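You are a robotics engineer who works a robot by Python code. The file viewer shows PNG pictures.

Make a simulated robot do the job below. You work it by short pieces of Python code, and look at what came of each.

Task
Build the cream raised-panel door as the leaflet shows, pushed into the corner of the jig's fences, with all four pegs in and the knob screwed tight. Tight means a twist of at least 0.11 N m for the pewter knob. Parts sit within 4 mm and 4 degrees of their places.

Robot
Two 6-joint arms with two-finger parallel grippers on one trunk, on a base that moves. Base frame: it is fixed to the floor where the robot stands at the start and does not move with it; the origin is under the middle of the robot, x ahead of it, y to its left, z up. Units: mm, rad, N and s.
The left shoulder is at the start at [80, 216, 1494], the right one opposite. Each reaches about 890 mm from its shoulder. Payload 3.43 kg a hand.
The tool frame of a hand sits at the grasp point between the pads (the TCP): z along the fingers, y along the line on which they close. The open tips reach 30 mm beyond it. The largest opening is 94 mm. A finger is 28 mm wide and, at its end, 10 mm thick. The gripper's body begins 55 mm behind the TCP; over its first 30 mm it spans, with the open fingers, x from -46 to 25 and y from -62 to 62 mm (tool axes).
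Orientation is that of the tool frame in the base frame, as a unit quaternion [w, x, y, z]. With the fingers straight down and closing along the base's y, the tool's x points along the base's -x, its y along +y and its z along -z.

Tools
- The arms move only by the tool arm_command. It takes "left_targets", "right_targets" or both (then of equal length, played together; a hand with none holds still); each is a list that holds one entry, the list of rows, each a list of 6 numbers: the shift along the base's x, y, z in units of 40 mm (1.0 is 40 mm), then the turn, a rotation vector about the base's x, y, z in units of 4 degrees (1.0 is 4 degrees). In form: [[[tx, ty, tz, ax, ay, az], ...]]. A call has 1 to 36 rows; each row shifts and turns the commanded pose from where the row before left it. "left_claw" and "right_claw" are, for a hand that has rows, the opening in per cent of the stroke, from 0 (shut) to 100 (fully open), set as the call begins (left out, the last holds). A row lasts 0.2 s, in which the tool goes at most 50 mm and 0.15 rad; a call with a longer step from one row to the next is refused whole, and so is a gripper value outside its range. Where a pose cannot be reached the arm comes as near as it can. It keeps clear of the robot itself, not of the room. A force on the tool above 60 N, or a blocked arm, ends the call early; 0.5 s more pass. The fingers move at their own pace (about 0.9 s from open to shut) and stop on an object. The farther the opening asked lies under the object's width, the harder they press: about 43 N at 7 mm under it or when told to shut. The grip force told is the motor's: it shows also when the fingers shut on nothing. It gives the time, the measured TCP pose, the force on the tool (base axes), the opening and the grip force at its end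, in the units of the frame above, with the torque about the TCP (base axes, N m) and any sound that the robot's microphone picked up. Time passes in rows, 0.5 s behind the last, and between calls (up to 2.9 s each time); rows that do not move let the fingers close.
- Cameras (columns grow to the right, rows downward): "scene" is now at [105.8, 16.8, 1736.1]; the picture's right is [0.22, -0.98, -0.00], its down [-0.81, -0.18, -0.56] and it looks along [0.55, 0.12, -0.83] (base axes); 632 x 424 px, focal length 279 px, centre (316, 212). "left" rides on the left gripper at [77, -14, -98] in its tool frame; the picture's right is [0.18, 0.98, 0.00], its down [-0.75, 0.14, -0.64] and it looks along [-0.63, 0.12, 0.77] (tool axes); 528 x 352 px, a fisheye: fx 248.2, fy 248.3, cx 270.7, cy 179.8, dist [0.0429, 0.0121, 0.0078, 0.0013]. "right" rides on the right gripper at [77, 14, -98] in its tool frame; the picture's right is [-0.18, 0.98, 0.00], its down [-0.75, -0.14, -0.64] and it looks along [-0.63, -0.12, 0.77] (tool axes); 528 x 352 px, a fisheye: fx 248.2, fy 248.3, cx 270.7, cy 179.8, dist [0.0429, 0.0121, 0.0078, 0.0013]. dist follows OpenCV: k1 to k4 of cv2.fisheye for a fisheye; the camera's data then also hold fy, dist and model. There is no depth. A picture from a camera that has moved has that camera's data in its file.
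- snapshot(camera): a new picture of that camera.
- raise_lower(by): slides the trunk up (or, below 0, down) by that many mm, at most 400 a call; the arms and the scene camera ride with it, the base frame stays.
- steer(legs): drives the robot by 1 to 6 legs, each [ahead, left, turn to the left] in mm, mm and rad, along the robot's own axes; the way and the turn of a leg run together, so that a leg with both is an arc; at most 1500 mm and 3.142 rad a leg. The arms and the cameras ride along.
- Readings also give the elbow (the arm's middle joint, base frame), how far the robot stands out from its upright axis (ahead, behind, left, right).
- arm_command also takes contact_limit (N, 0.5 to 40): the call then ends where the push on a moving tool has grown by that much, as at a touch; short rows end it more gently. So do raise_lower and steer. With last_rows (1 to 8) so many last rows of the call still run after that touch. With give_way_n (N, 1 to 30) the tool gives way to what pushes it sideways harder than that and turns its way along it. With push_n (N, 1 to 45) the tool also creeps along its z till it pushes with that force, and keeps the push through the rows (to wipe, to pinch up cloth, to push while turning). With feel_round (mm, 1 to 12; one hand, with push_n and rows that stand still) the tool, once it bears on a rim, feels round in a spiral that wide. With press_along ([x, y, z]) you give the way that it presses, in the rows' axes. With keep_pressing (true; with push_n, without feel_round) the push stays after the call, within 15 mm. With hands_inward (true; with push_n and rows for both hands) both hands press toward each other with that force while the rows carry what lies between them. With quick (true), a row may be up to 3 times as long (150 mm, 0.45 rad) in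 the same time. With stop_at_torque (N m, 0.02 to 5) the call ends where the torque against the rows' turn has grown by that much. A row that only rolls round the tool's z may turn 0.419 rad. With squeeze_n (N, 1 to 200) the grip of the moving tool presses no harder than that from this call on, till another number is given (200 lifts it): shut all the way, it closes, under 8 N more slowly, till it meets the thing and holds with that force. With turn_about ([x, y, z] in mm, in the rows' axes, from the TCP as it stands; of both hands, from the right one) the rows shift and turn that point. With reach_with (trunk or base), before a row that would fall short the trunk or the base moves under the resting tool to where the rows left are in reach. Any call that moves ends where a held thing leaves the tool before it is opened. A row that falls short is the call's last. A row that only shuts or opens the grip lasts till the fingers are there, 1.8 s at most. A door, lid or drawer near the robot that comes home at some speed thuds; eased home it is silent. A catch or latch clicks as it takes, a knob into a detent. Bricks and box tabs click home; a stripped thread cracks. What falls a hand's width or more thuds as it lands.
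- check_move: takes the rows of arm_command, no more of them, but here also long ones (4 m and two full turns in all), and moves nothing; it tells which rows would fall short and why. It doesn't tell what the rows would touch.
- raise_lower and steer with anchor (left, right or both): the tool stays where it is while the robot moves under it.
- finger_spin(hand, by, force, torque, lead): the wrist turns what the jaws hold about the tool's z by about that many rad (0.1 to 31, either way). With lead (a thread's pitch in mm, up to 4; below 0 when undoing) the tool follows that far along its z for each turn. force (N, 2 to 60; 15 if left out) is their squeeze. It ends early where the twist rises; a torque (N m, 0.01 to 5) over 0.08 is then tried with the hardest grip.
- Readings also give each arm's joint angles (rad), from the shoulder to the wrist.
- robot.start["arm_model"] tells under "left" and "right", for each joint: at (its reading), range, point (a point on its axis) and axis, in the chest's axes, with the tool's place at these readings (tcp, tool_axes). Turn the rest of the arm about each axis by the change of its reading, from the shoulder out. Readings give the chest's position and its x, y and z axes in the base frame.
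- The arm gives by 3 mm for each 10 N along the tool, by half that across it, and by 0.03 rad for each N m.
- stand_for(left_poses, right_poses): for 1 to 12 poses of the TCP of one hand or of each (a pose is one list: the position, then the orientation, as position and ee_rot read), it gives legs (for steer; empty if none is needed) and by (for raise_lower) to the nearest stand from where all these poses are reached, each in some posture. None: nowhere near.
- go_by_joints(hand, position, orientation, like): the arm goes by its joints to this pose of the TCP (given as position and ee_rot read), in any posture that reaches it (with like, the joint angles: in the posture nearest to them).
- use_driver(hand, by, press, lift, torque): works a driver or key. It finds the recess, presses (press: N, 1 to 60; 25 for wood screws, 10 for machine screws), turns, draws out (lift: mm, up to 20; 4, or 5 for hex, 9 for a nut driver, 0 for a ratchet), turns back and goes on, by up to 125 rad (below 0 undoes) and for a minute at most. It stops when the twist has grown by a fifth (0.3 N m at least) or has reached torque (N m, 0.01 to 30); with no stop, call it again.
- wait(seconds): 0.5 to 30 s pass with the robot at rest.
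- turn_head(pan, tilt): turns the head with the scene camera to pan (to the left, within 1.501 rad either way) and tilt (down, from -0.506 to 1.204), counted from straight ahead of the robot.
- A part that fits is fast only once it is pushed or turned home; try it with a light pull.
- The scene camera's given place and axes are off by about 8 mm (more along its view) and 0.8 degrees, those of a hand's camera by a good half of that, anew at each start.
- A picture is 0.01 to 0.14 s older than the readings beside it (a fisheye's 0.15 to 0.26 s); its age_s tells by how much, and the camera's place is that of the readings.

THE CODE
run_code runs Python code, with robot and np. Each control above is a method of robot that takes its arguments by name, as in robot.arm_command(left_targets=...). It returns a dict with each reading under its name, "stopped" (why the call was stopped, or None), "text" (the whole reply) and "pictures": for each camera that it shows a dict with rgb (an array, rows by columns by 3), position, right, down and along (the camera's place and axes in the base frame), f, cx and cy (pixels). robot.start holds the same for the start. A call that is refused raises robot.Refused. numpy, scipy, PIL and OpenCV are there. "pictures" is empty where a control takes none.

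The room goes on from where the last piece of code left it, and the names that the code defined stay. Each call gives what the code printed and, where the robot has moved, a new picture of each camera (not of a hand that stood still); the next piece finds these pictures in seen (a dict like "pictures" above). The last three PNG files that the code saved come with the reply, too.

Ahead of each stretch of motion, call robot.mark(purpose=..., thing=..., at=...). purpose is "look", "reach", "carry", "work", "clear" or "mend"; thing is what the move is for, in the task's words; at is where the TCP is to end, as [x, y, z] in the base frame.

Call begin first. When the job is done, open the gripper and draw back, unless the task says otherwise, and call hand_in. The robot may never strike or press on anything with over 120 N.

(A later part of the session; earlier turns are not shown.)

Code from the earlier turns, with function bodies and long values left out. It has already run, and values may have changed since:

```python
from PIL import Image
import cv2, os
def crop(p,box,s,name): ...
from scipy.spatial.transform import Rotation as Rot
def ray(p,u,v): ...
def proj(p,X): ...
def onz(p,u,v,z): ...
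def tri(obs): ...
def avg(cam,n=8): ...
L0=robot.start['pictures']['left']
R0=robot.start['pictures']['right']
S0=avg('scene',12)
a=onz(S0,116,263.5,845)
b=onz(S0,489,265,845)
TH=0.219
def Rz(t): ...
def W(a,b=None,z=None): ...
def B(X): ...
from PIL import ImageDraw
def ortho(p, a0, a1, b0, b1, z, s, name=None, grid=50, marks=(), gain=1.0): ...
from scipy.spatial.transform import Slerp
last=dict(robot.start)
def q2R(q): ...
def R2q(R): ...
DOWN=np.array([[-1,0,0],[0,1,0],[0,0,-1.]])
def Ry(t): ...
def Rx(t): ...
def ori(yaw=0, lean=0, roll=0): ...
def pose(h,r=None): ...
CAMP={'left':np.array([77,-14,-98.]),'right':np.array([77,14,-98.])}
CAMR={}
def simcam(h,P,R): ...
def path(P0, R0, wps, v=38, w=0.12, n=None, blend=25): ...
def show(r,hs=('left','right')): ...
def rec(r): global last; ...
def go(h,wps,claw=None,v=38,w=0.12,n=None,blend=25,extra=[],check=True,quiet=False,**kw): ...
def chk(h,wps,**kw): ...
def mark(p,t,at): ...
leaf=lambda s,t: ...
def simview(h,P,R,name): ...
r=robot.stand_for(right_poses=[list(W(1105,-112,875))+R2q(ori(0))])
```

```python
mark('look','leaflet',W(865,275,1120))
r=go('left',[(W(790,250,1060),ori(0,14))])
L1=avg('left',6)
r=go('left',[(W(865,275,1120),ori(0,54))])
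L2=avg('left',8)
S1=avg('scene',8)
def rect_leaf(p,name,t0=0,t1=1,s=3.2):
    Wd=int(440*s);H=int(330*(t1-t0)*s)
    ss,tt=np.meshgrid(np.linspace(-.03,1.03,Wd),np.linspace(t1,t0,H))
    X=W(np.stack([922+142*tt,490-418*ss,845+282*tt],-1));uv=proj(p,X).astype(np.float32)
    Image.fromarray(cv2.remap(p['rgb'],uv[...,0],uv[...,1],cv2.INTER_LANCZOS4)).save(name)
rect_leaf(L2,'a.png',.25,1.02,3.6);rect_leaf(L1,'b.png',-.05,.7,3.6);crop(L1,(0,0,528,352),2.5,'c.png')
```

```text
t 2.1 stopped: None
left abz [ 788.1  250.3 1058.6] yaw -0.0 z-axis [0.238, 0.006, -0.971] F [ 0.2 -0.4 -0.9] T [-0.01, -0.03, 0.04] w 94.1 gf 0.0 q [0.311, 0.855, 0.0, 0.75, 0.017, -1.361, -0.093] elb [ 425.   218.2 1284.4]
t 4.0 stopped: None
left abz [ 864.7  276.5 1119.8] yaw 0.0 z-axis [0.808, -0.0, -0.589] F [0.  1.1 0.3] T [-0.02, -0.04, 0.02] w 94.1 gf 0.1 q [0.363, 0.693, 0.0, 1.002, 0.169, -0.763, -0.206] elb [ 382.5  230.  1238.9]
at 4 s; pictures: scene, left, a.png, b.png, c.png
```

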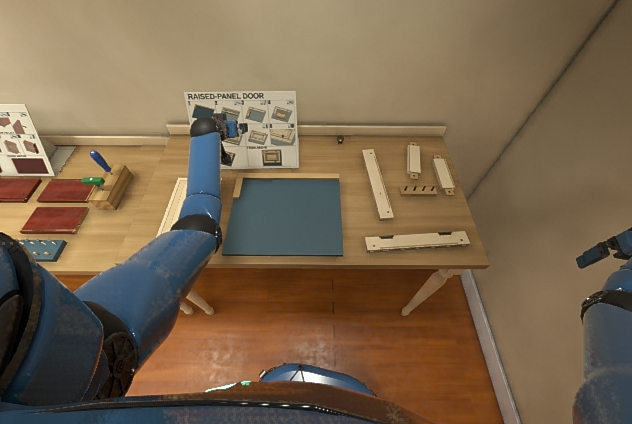

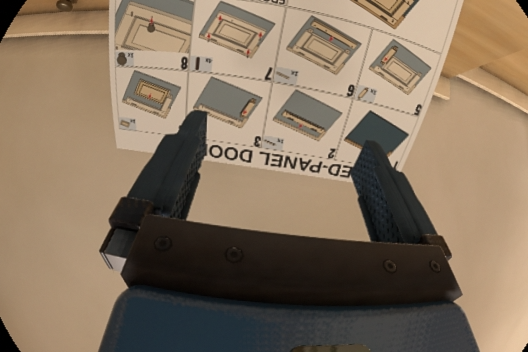

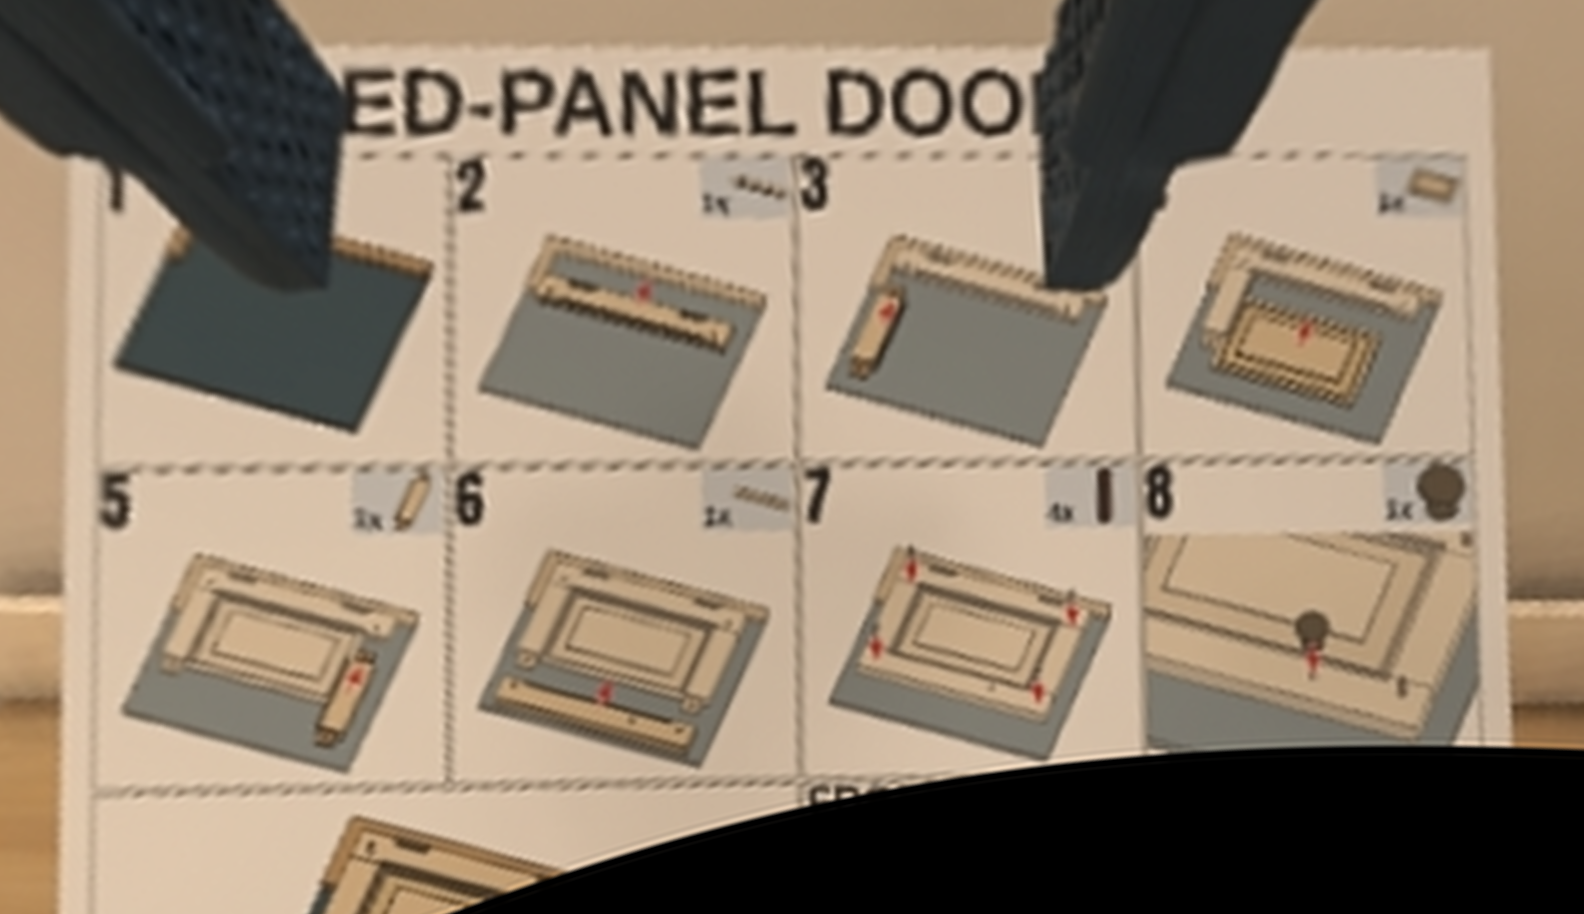

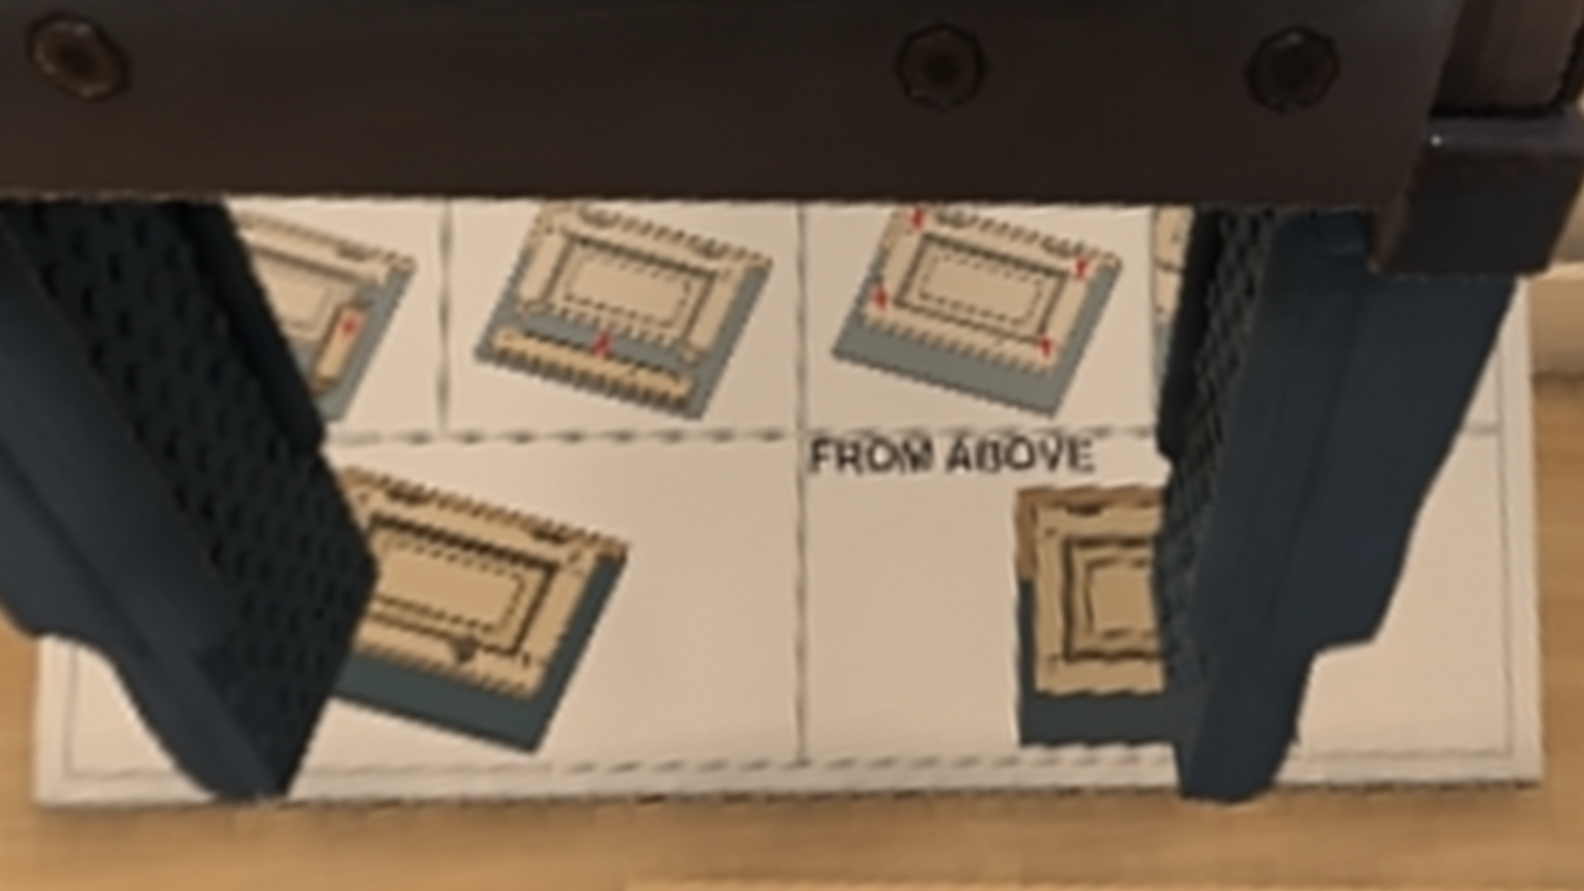

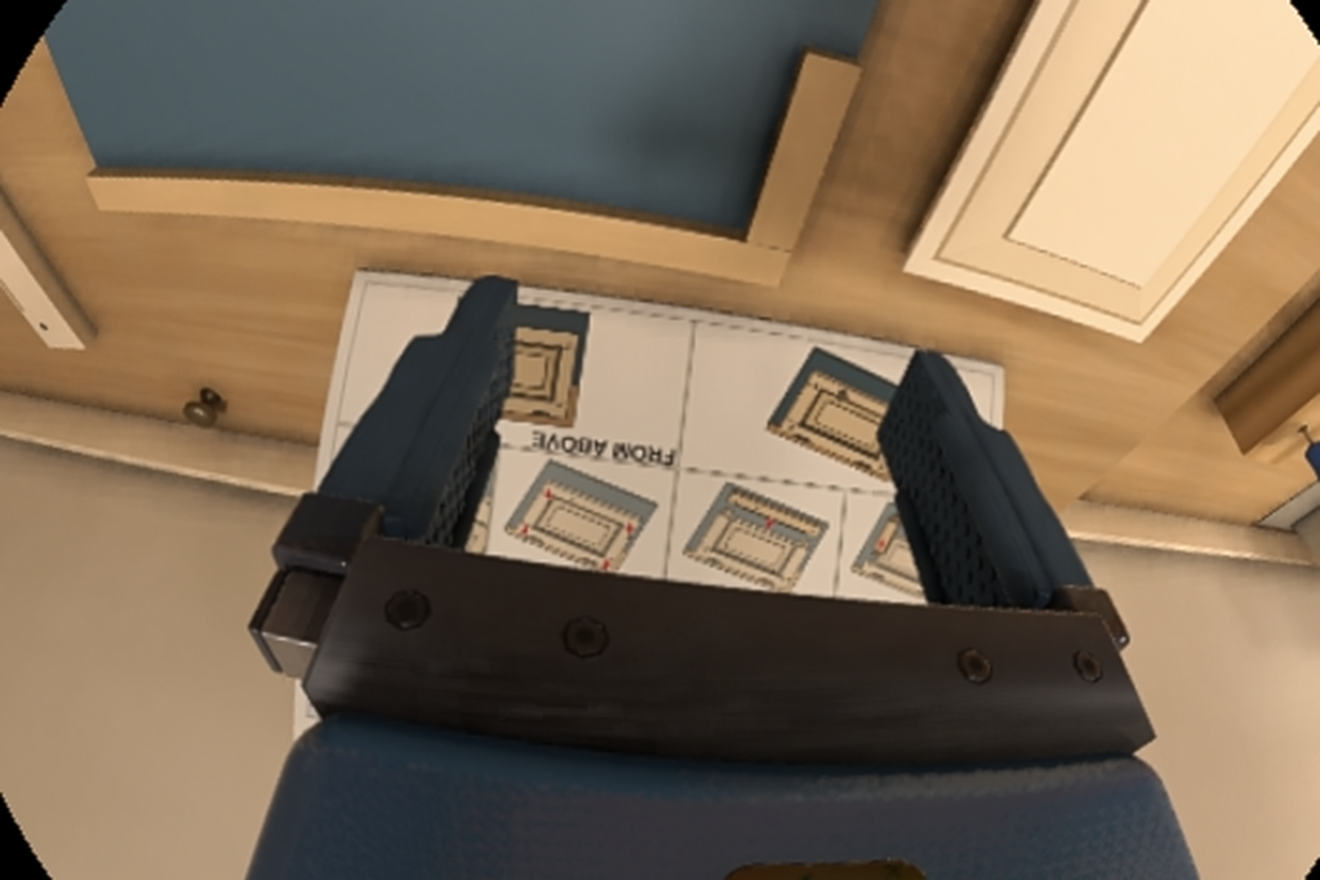

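```python
def zoom(p,box,s,step=10,gain=1.0,pts=()):
    x0,y0,x1,y1=box
    im=Image.fromarray(np.clip(p['rgb']*float(gain),0,255).astype(np.uint8)).crop(box);im=im.resize((im.width*s,im.height*s),Image.BICUBIC);d=ImageDraw.Draw(im,'RGBA')
    for x in range(-(-x0//step)*step,x1,step):
        X=(x-x0+.5)*s;d.line([(X,0),(X,im.height)],fill=(0,255,255,45));d.text((X+1,0),str(x),fill=(0,255,0,255))
    for y in range(-(-y0//step)*step,y1,step):
        Y=(y-y0+.5)*s;d.line([(0,Y),(im.width,Y)],fill=(0,255,255,45));d.text((0,Y+1),str(y),fill=(0,255,0,255))
    for X in pts:
        u,v=proj(p,X);u=(u-x0+.5)*s;v=(v-y0+.5)*s;d.ellipse([u-3,v-3,u+3,v+3],outline=(255,0,0,255))
    return im
def tile(ims,name,cols=2):
    w=max(i.width for i in ims);h=max(i.height for i in ims);rows=-(-len(ims)//cols)
    T=Image.new('RGB',(w*cols,h*rows))
    for k,i in enumerate(ims):T.paste(i,((k%cols)*w,(k//cols)*h))
    T.save(name)
zoom(L1,(280,0,480,150),7).save('a.png')
zoom(L0,(390,35,528,220),6).save('b.png')
zoom(S0,(145,165,255,265),10).save('c.png')
```

```text
at 4 s; pictures: a.png, b.png, c.png
```

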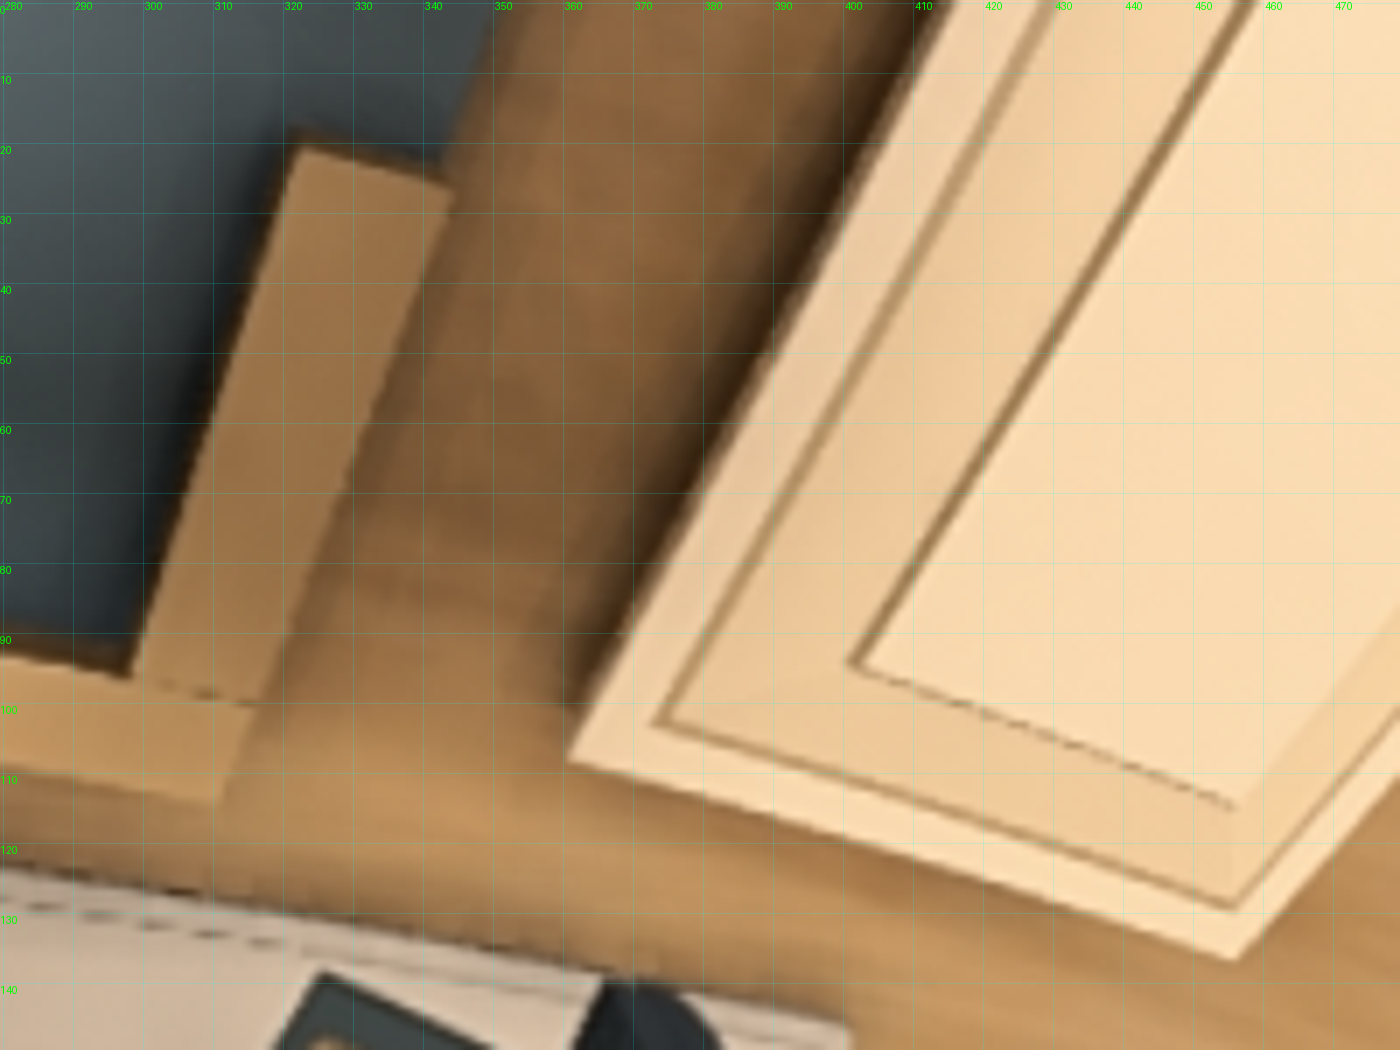

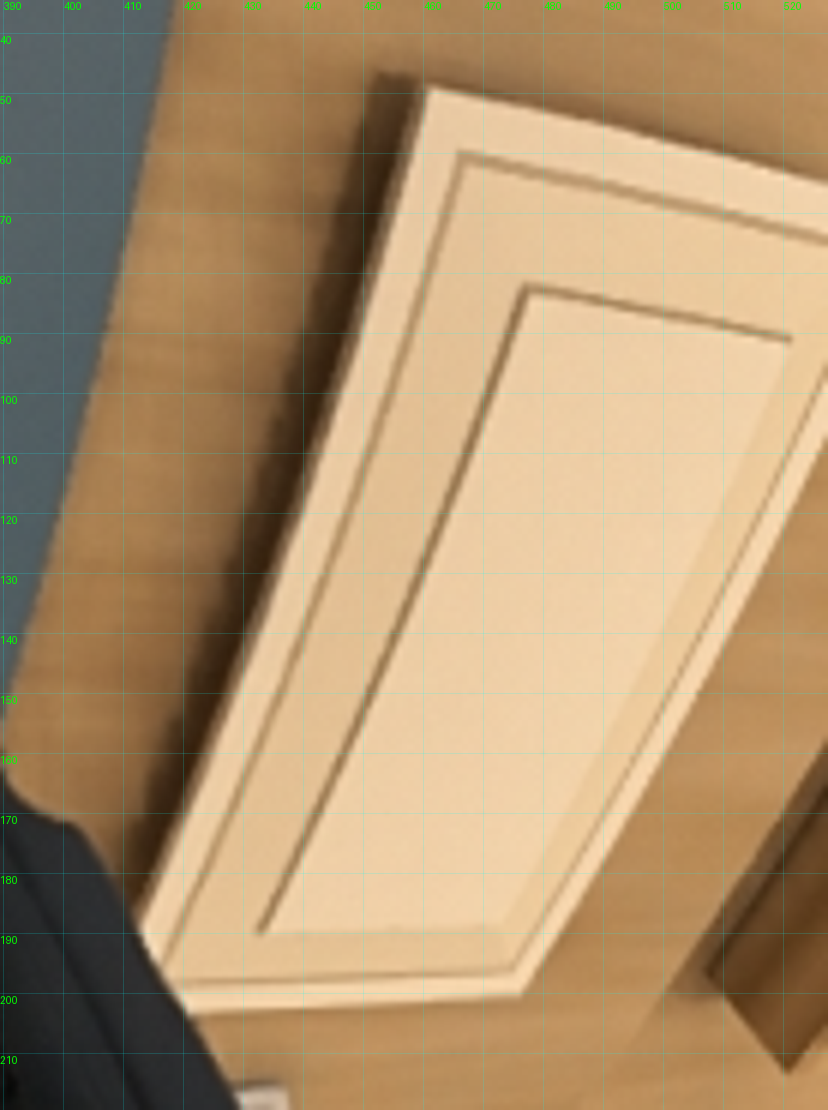

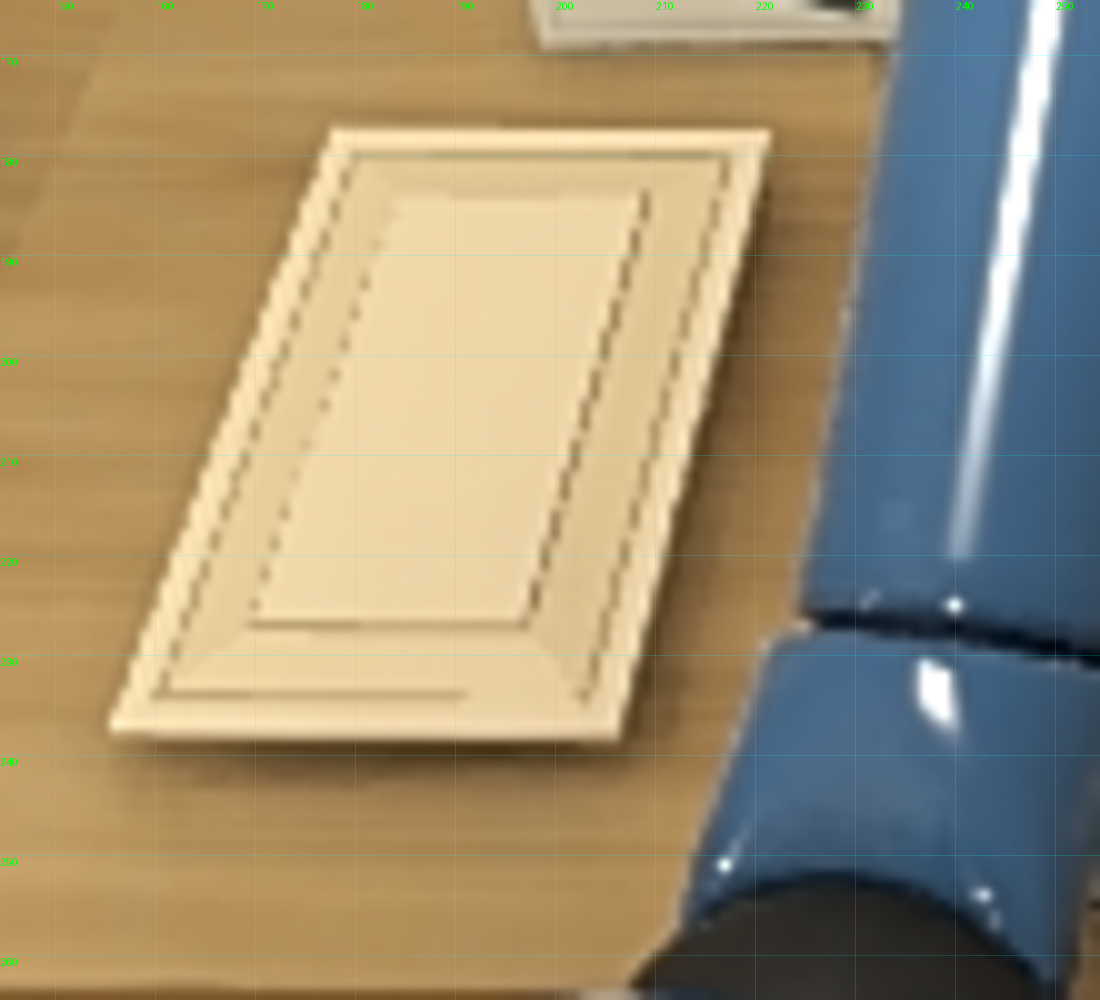

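```python
def T(name,obs):
    X,e=tri(obs);print(name,B(X),e);return B(X)
T('panel far left',[(L0,476.3,200.3),(L1,455.8,136.8)])
T('panel far left',[(L0,476.3,200.3),(L1,455.8,136.8),(S0,177.6,177.2)])
T('panel far right',[(L1,360.5,108.3),(S0,221.7,177.3)])
T('panel near right',[(L0,461,49),(S0,206.3,238.6)])
T('field far right',[(L0,433,190),(L1,402.5,94.5)])
T('field far right',[(L0,433,190),(L1,402.5,94.5),(S0,208.8,183.7)])
T('field far left',[(L0,473.5,189),(L1,455.8,114.6)])
T('field near right',[(L0,477.7,83),(S0,197,226.6)])
T('field near left',[(L0,521,91.5),(S0,169.4,226.6)])
tile([zoom(L1,(0,30,110,180),6),zoom(S1,(215,160,355,265),7),zoom(L0,(0,0,150,200),5),zoom(L0,(180,190,460,245),4)],'a.png')
zoom(L0,(420,35,500,120),12,gain=2.5).save('b.png')
```

```text
panel far left [850.9 540.4 886.8] [0.3, 0.3]
panel far left [861.6 557.3 875. ] [1.6, 2.7, 1.6]
panel far right [852.5 372.5 884.7] [2.4, 2.4]
panel near right [580.8 380.1 873.3] [0.7, 0.7]
field far right [812.1 408.4 890.7] [0.4, 0.4]
field far right [818.8 416.8 883.3] [1.5, 3.1, 3.6]
field far left [812.3 502.2 893.3] [1.1, 1.1]
field near right [621.4 417.6 885. ] [0.8, 0.8]
field near left [622.8 517.4 882.9] [0.5, 0.5]
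at 4 s; pictures: b.png
```

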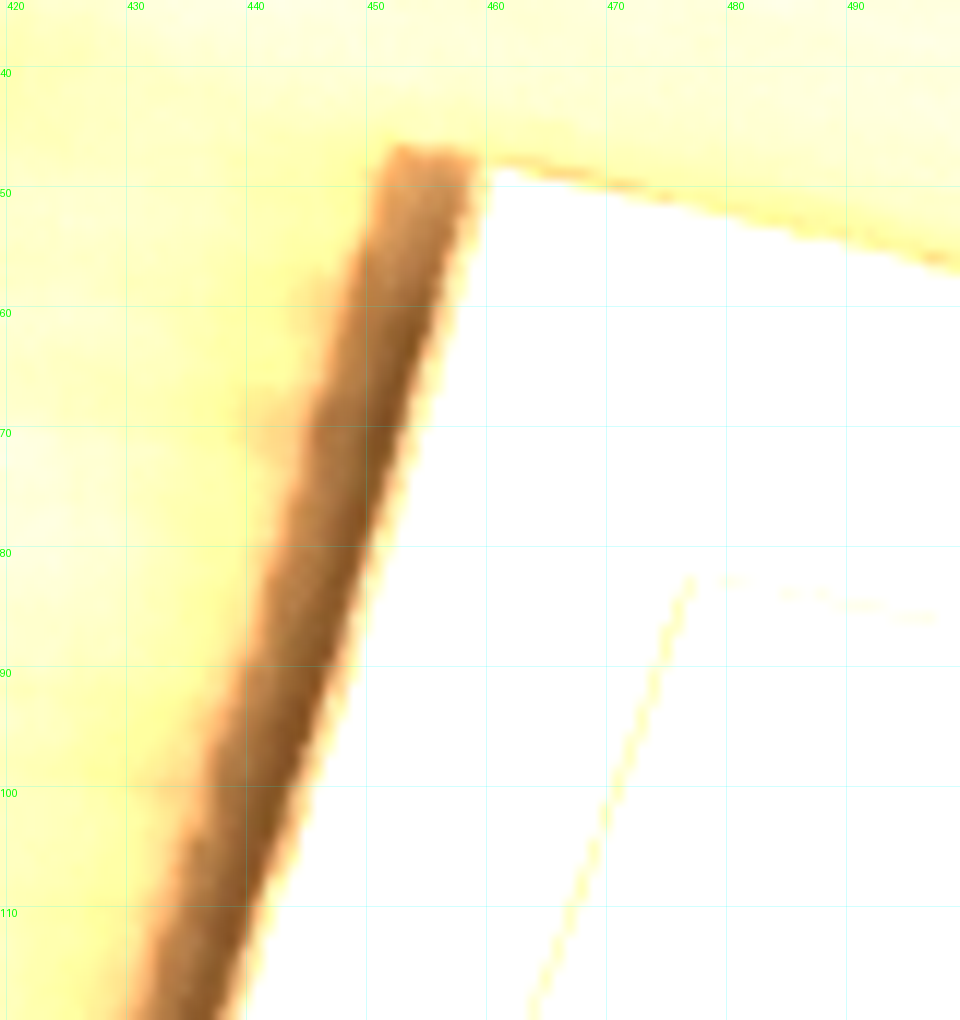

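View /workdir/runs/start0/a.png

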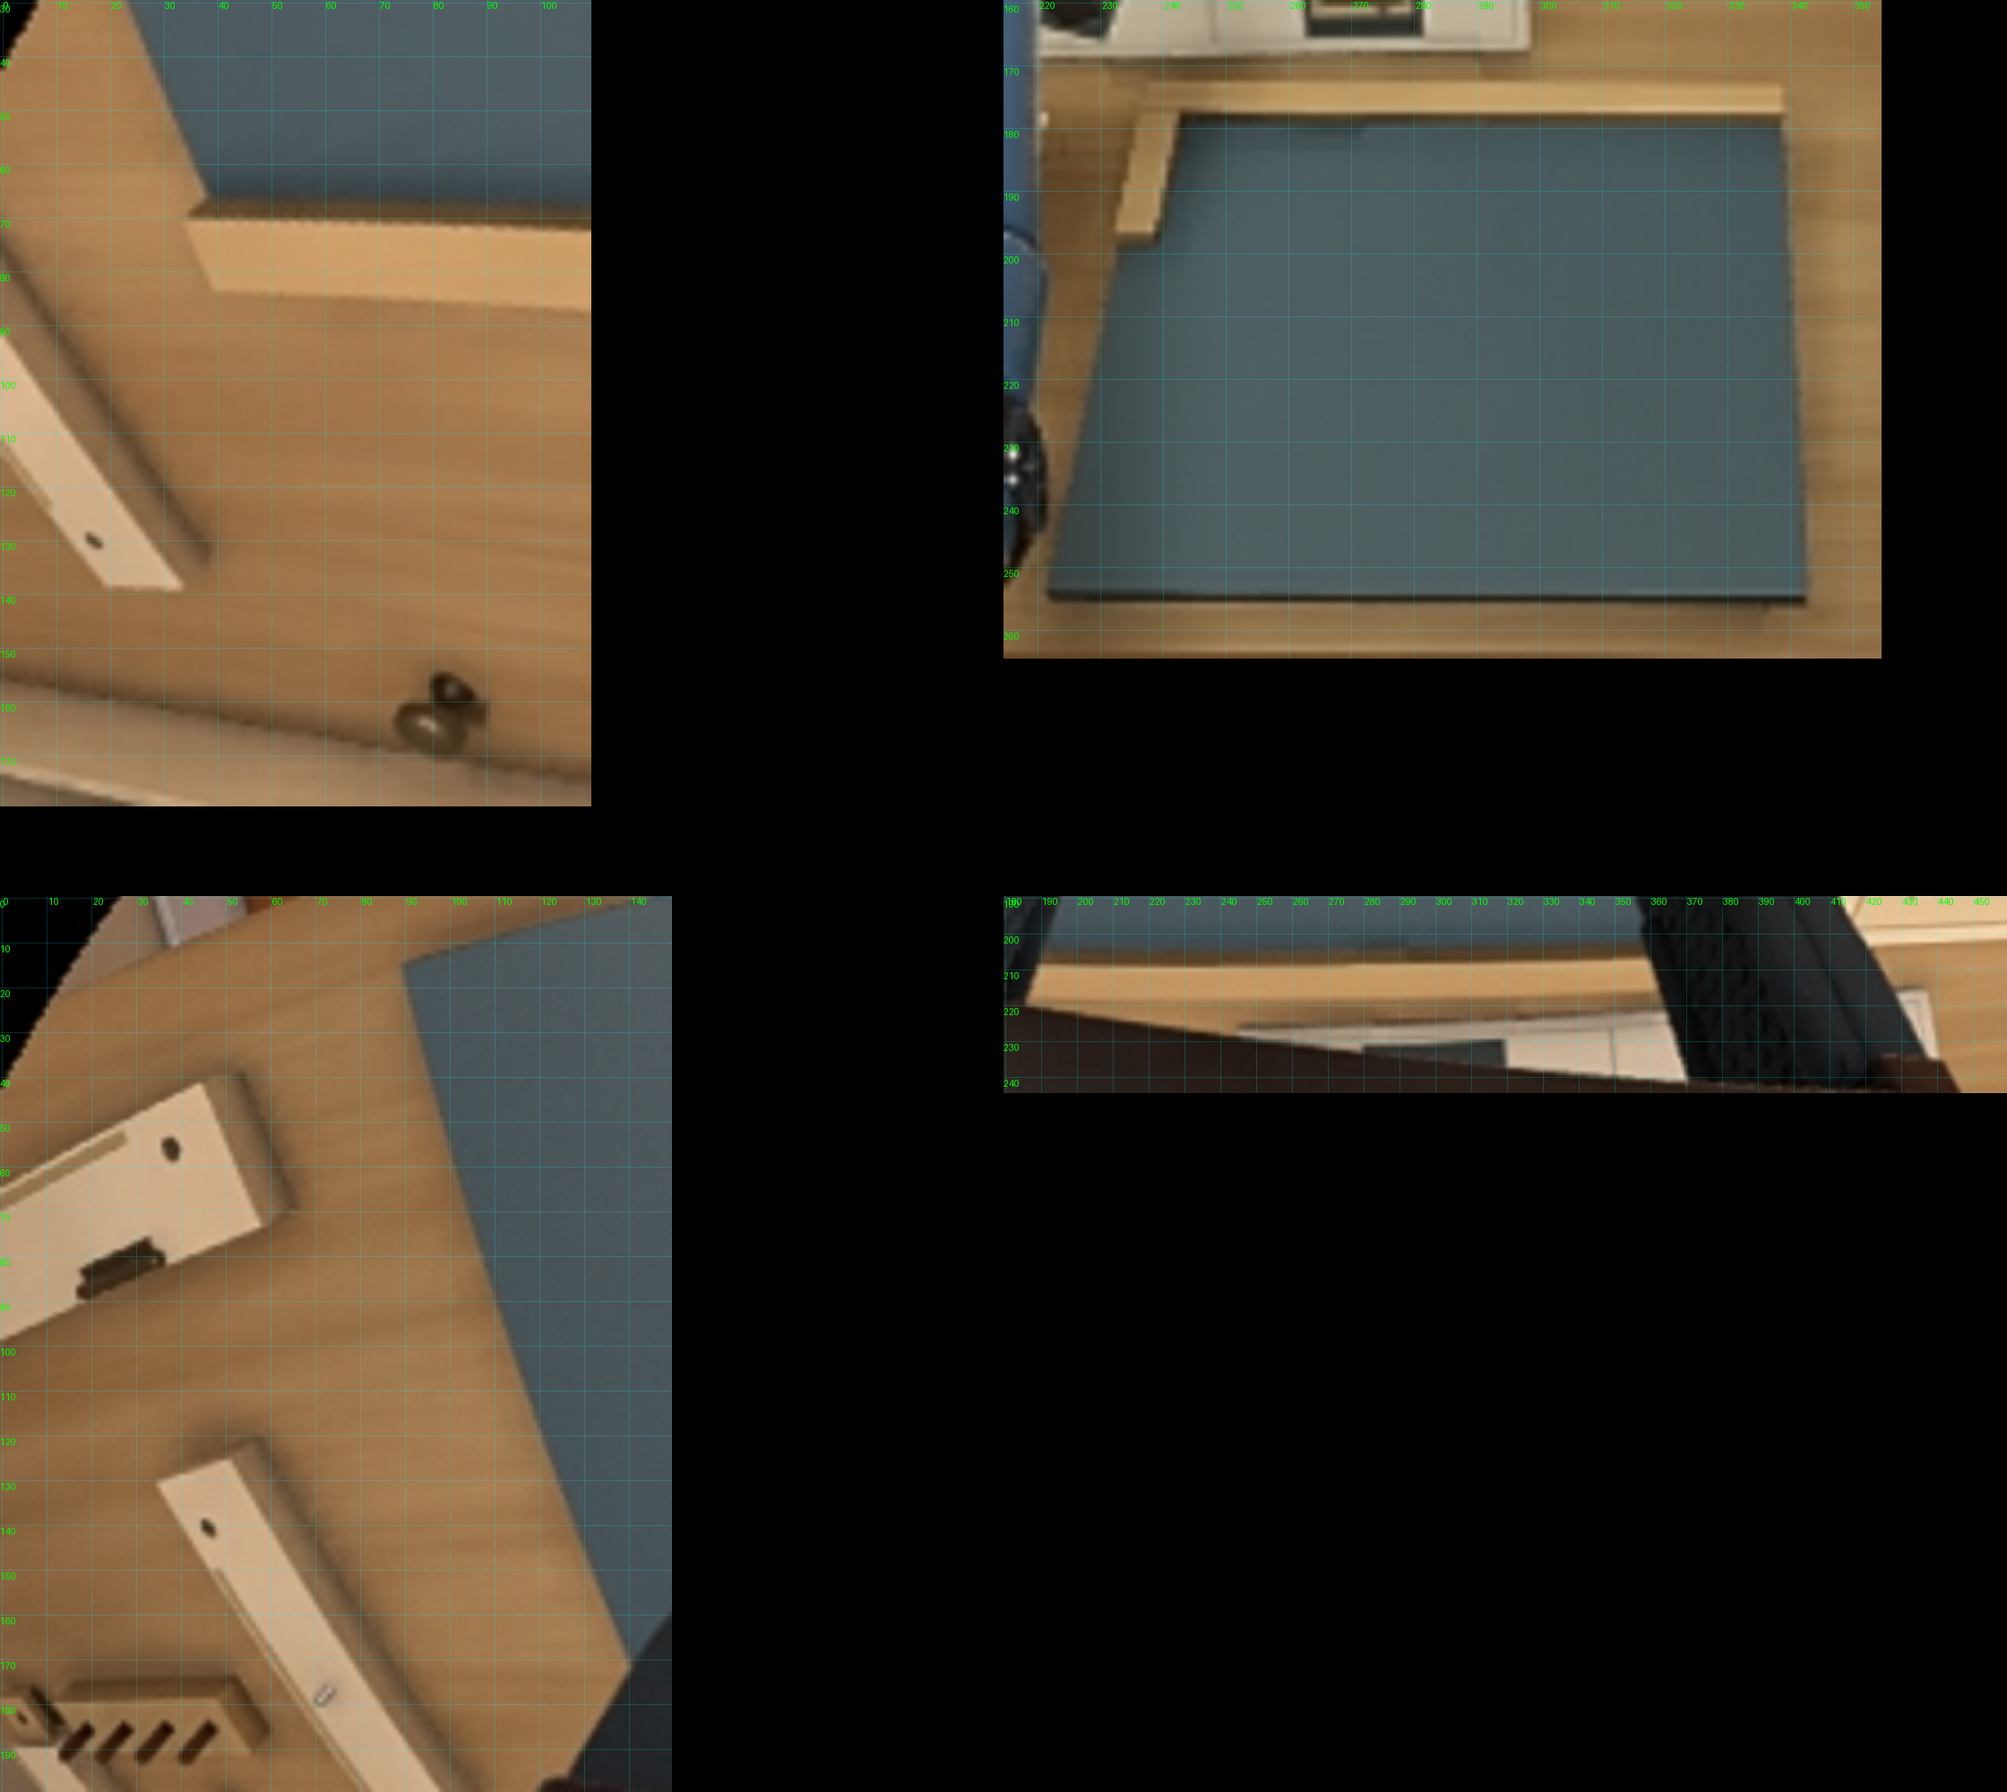

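```python
zoom(S1,(355,140,480,260),12).save('a.png')
zoom(R0,(405,75,528,270),7,gain=1.3).save('b.png')
zoom(L0,(0,160,130,290),9).save('c.png')
```

```text
at 4 s; pictures: a.png, b.png, c.png
```

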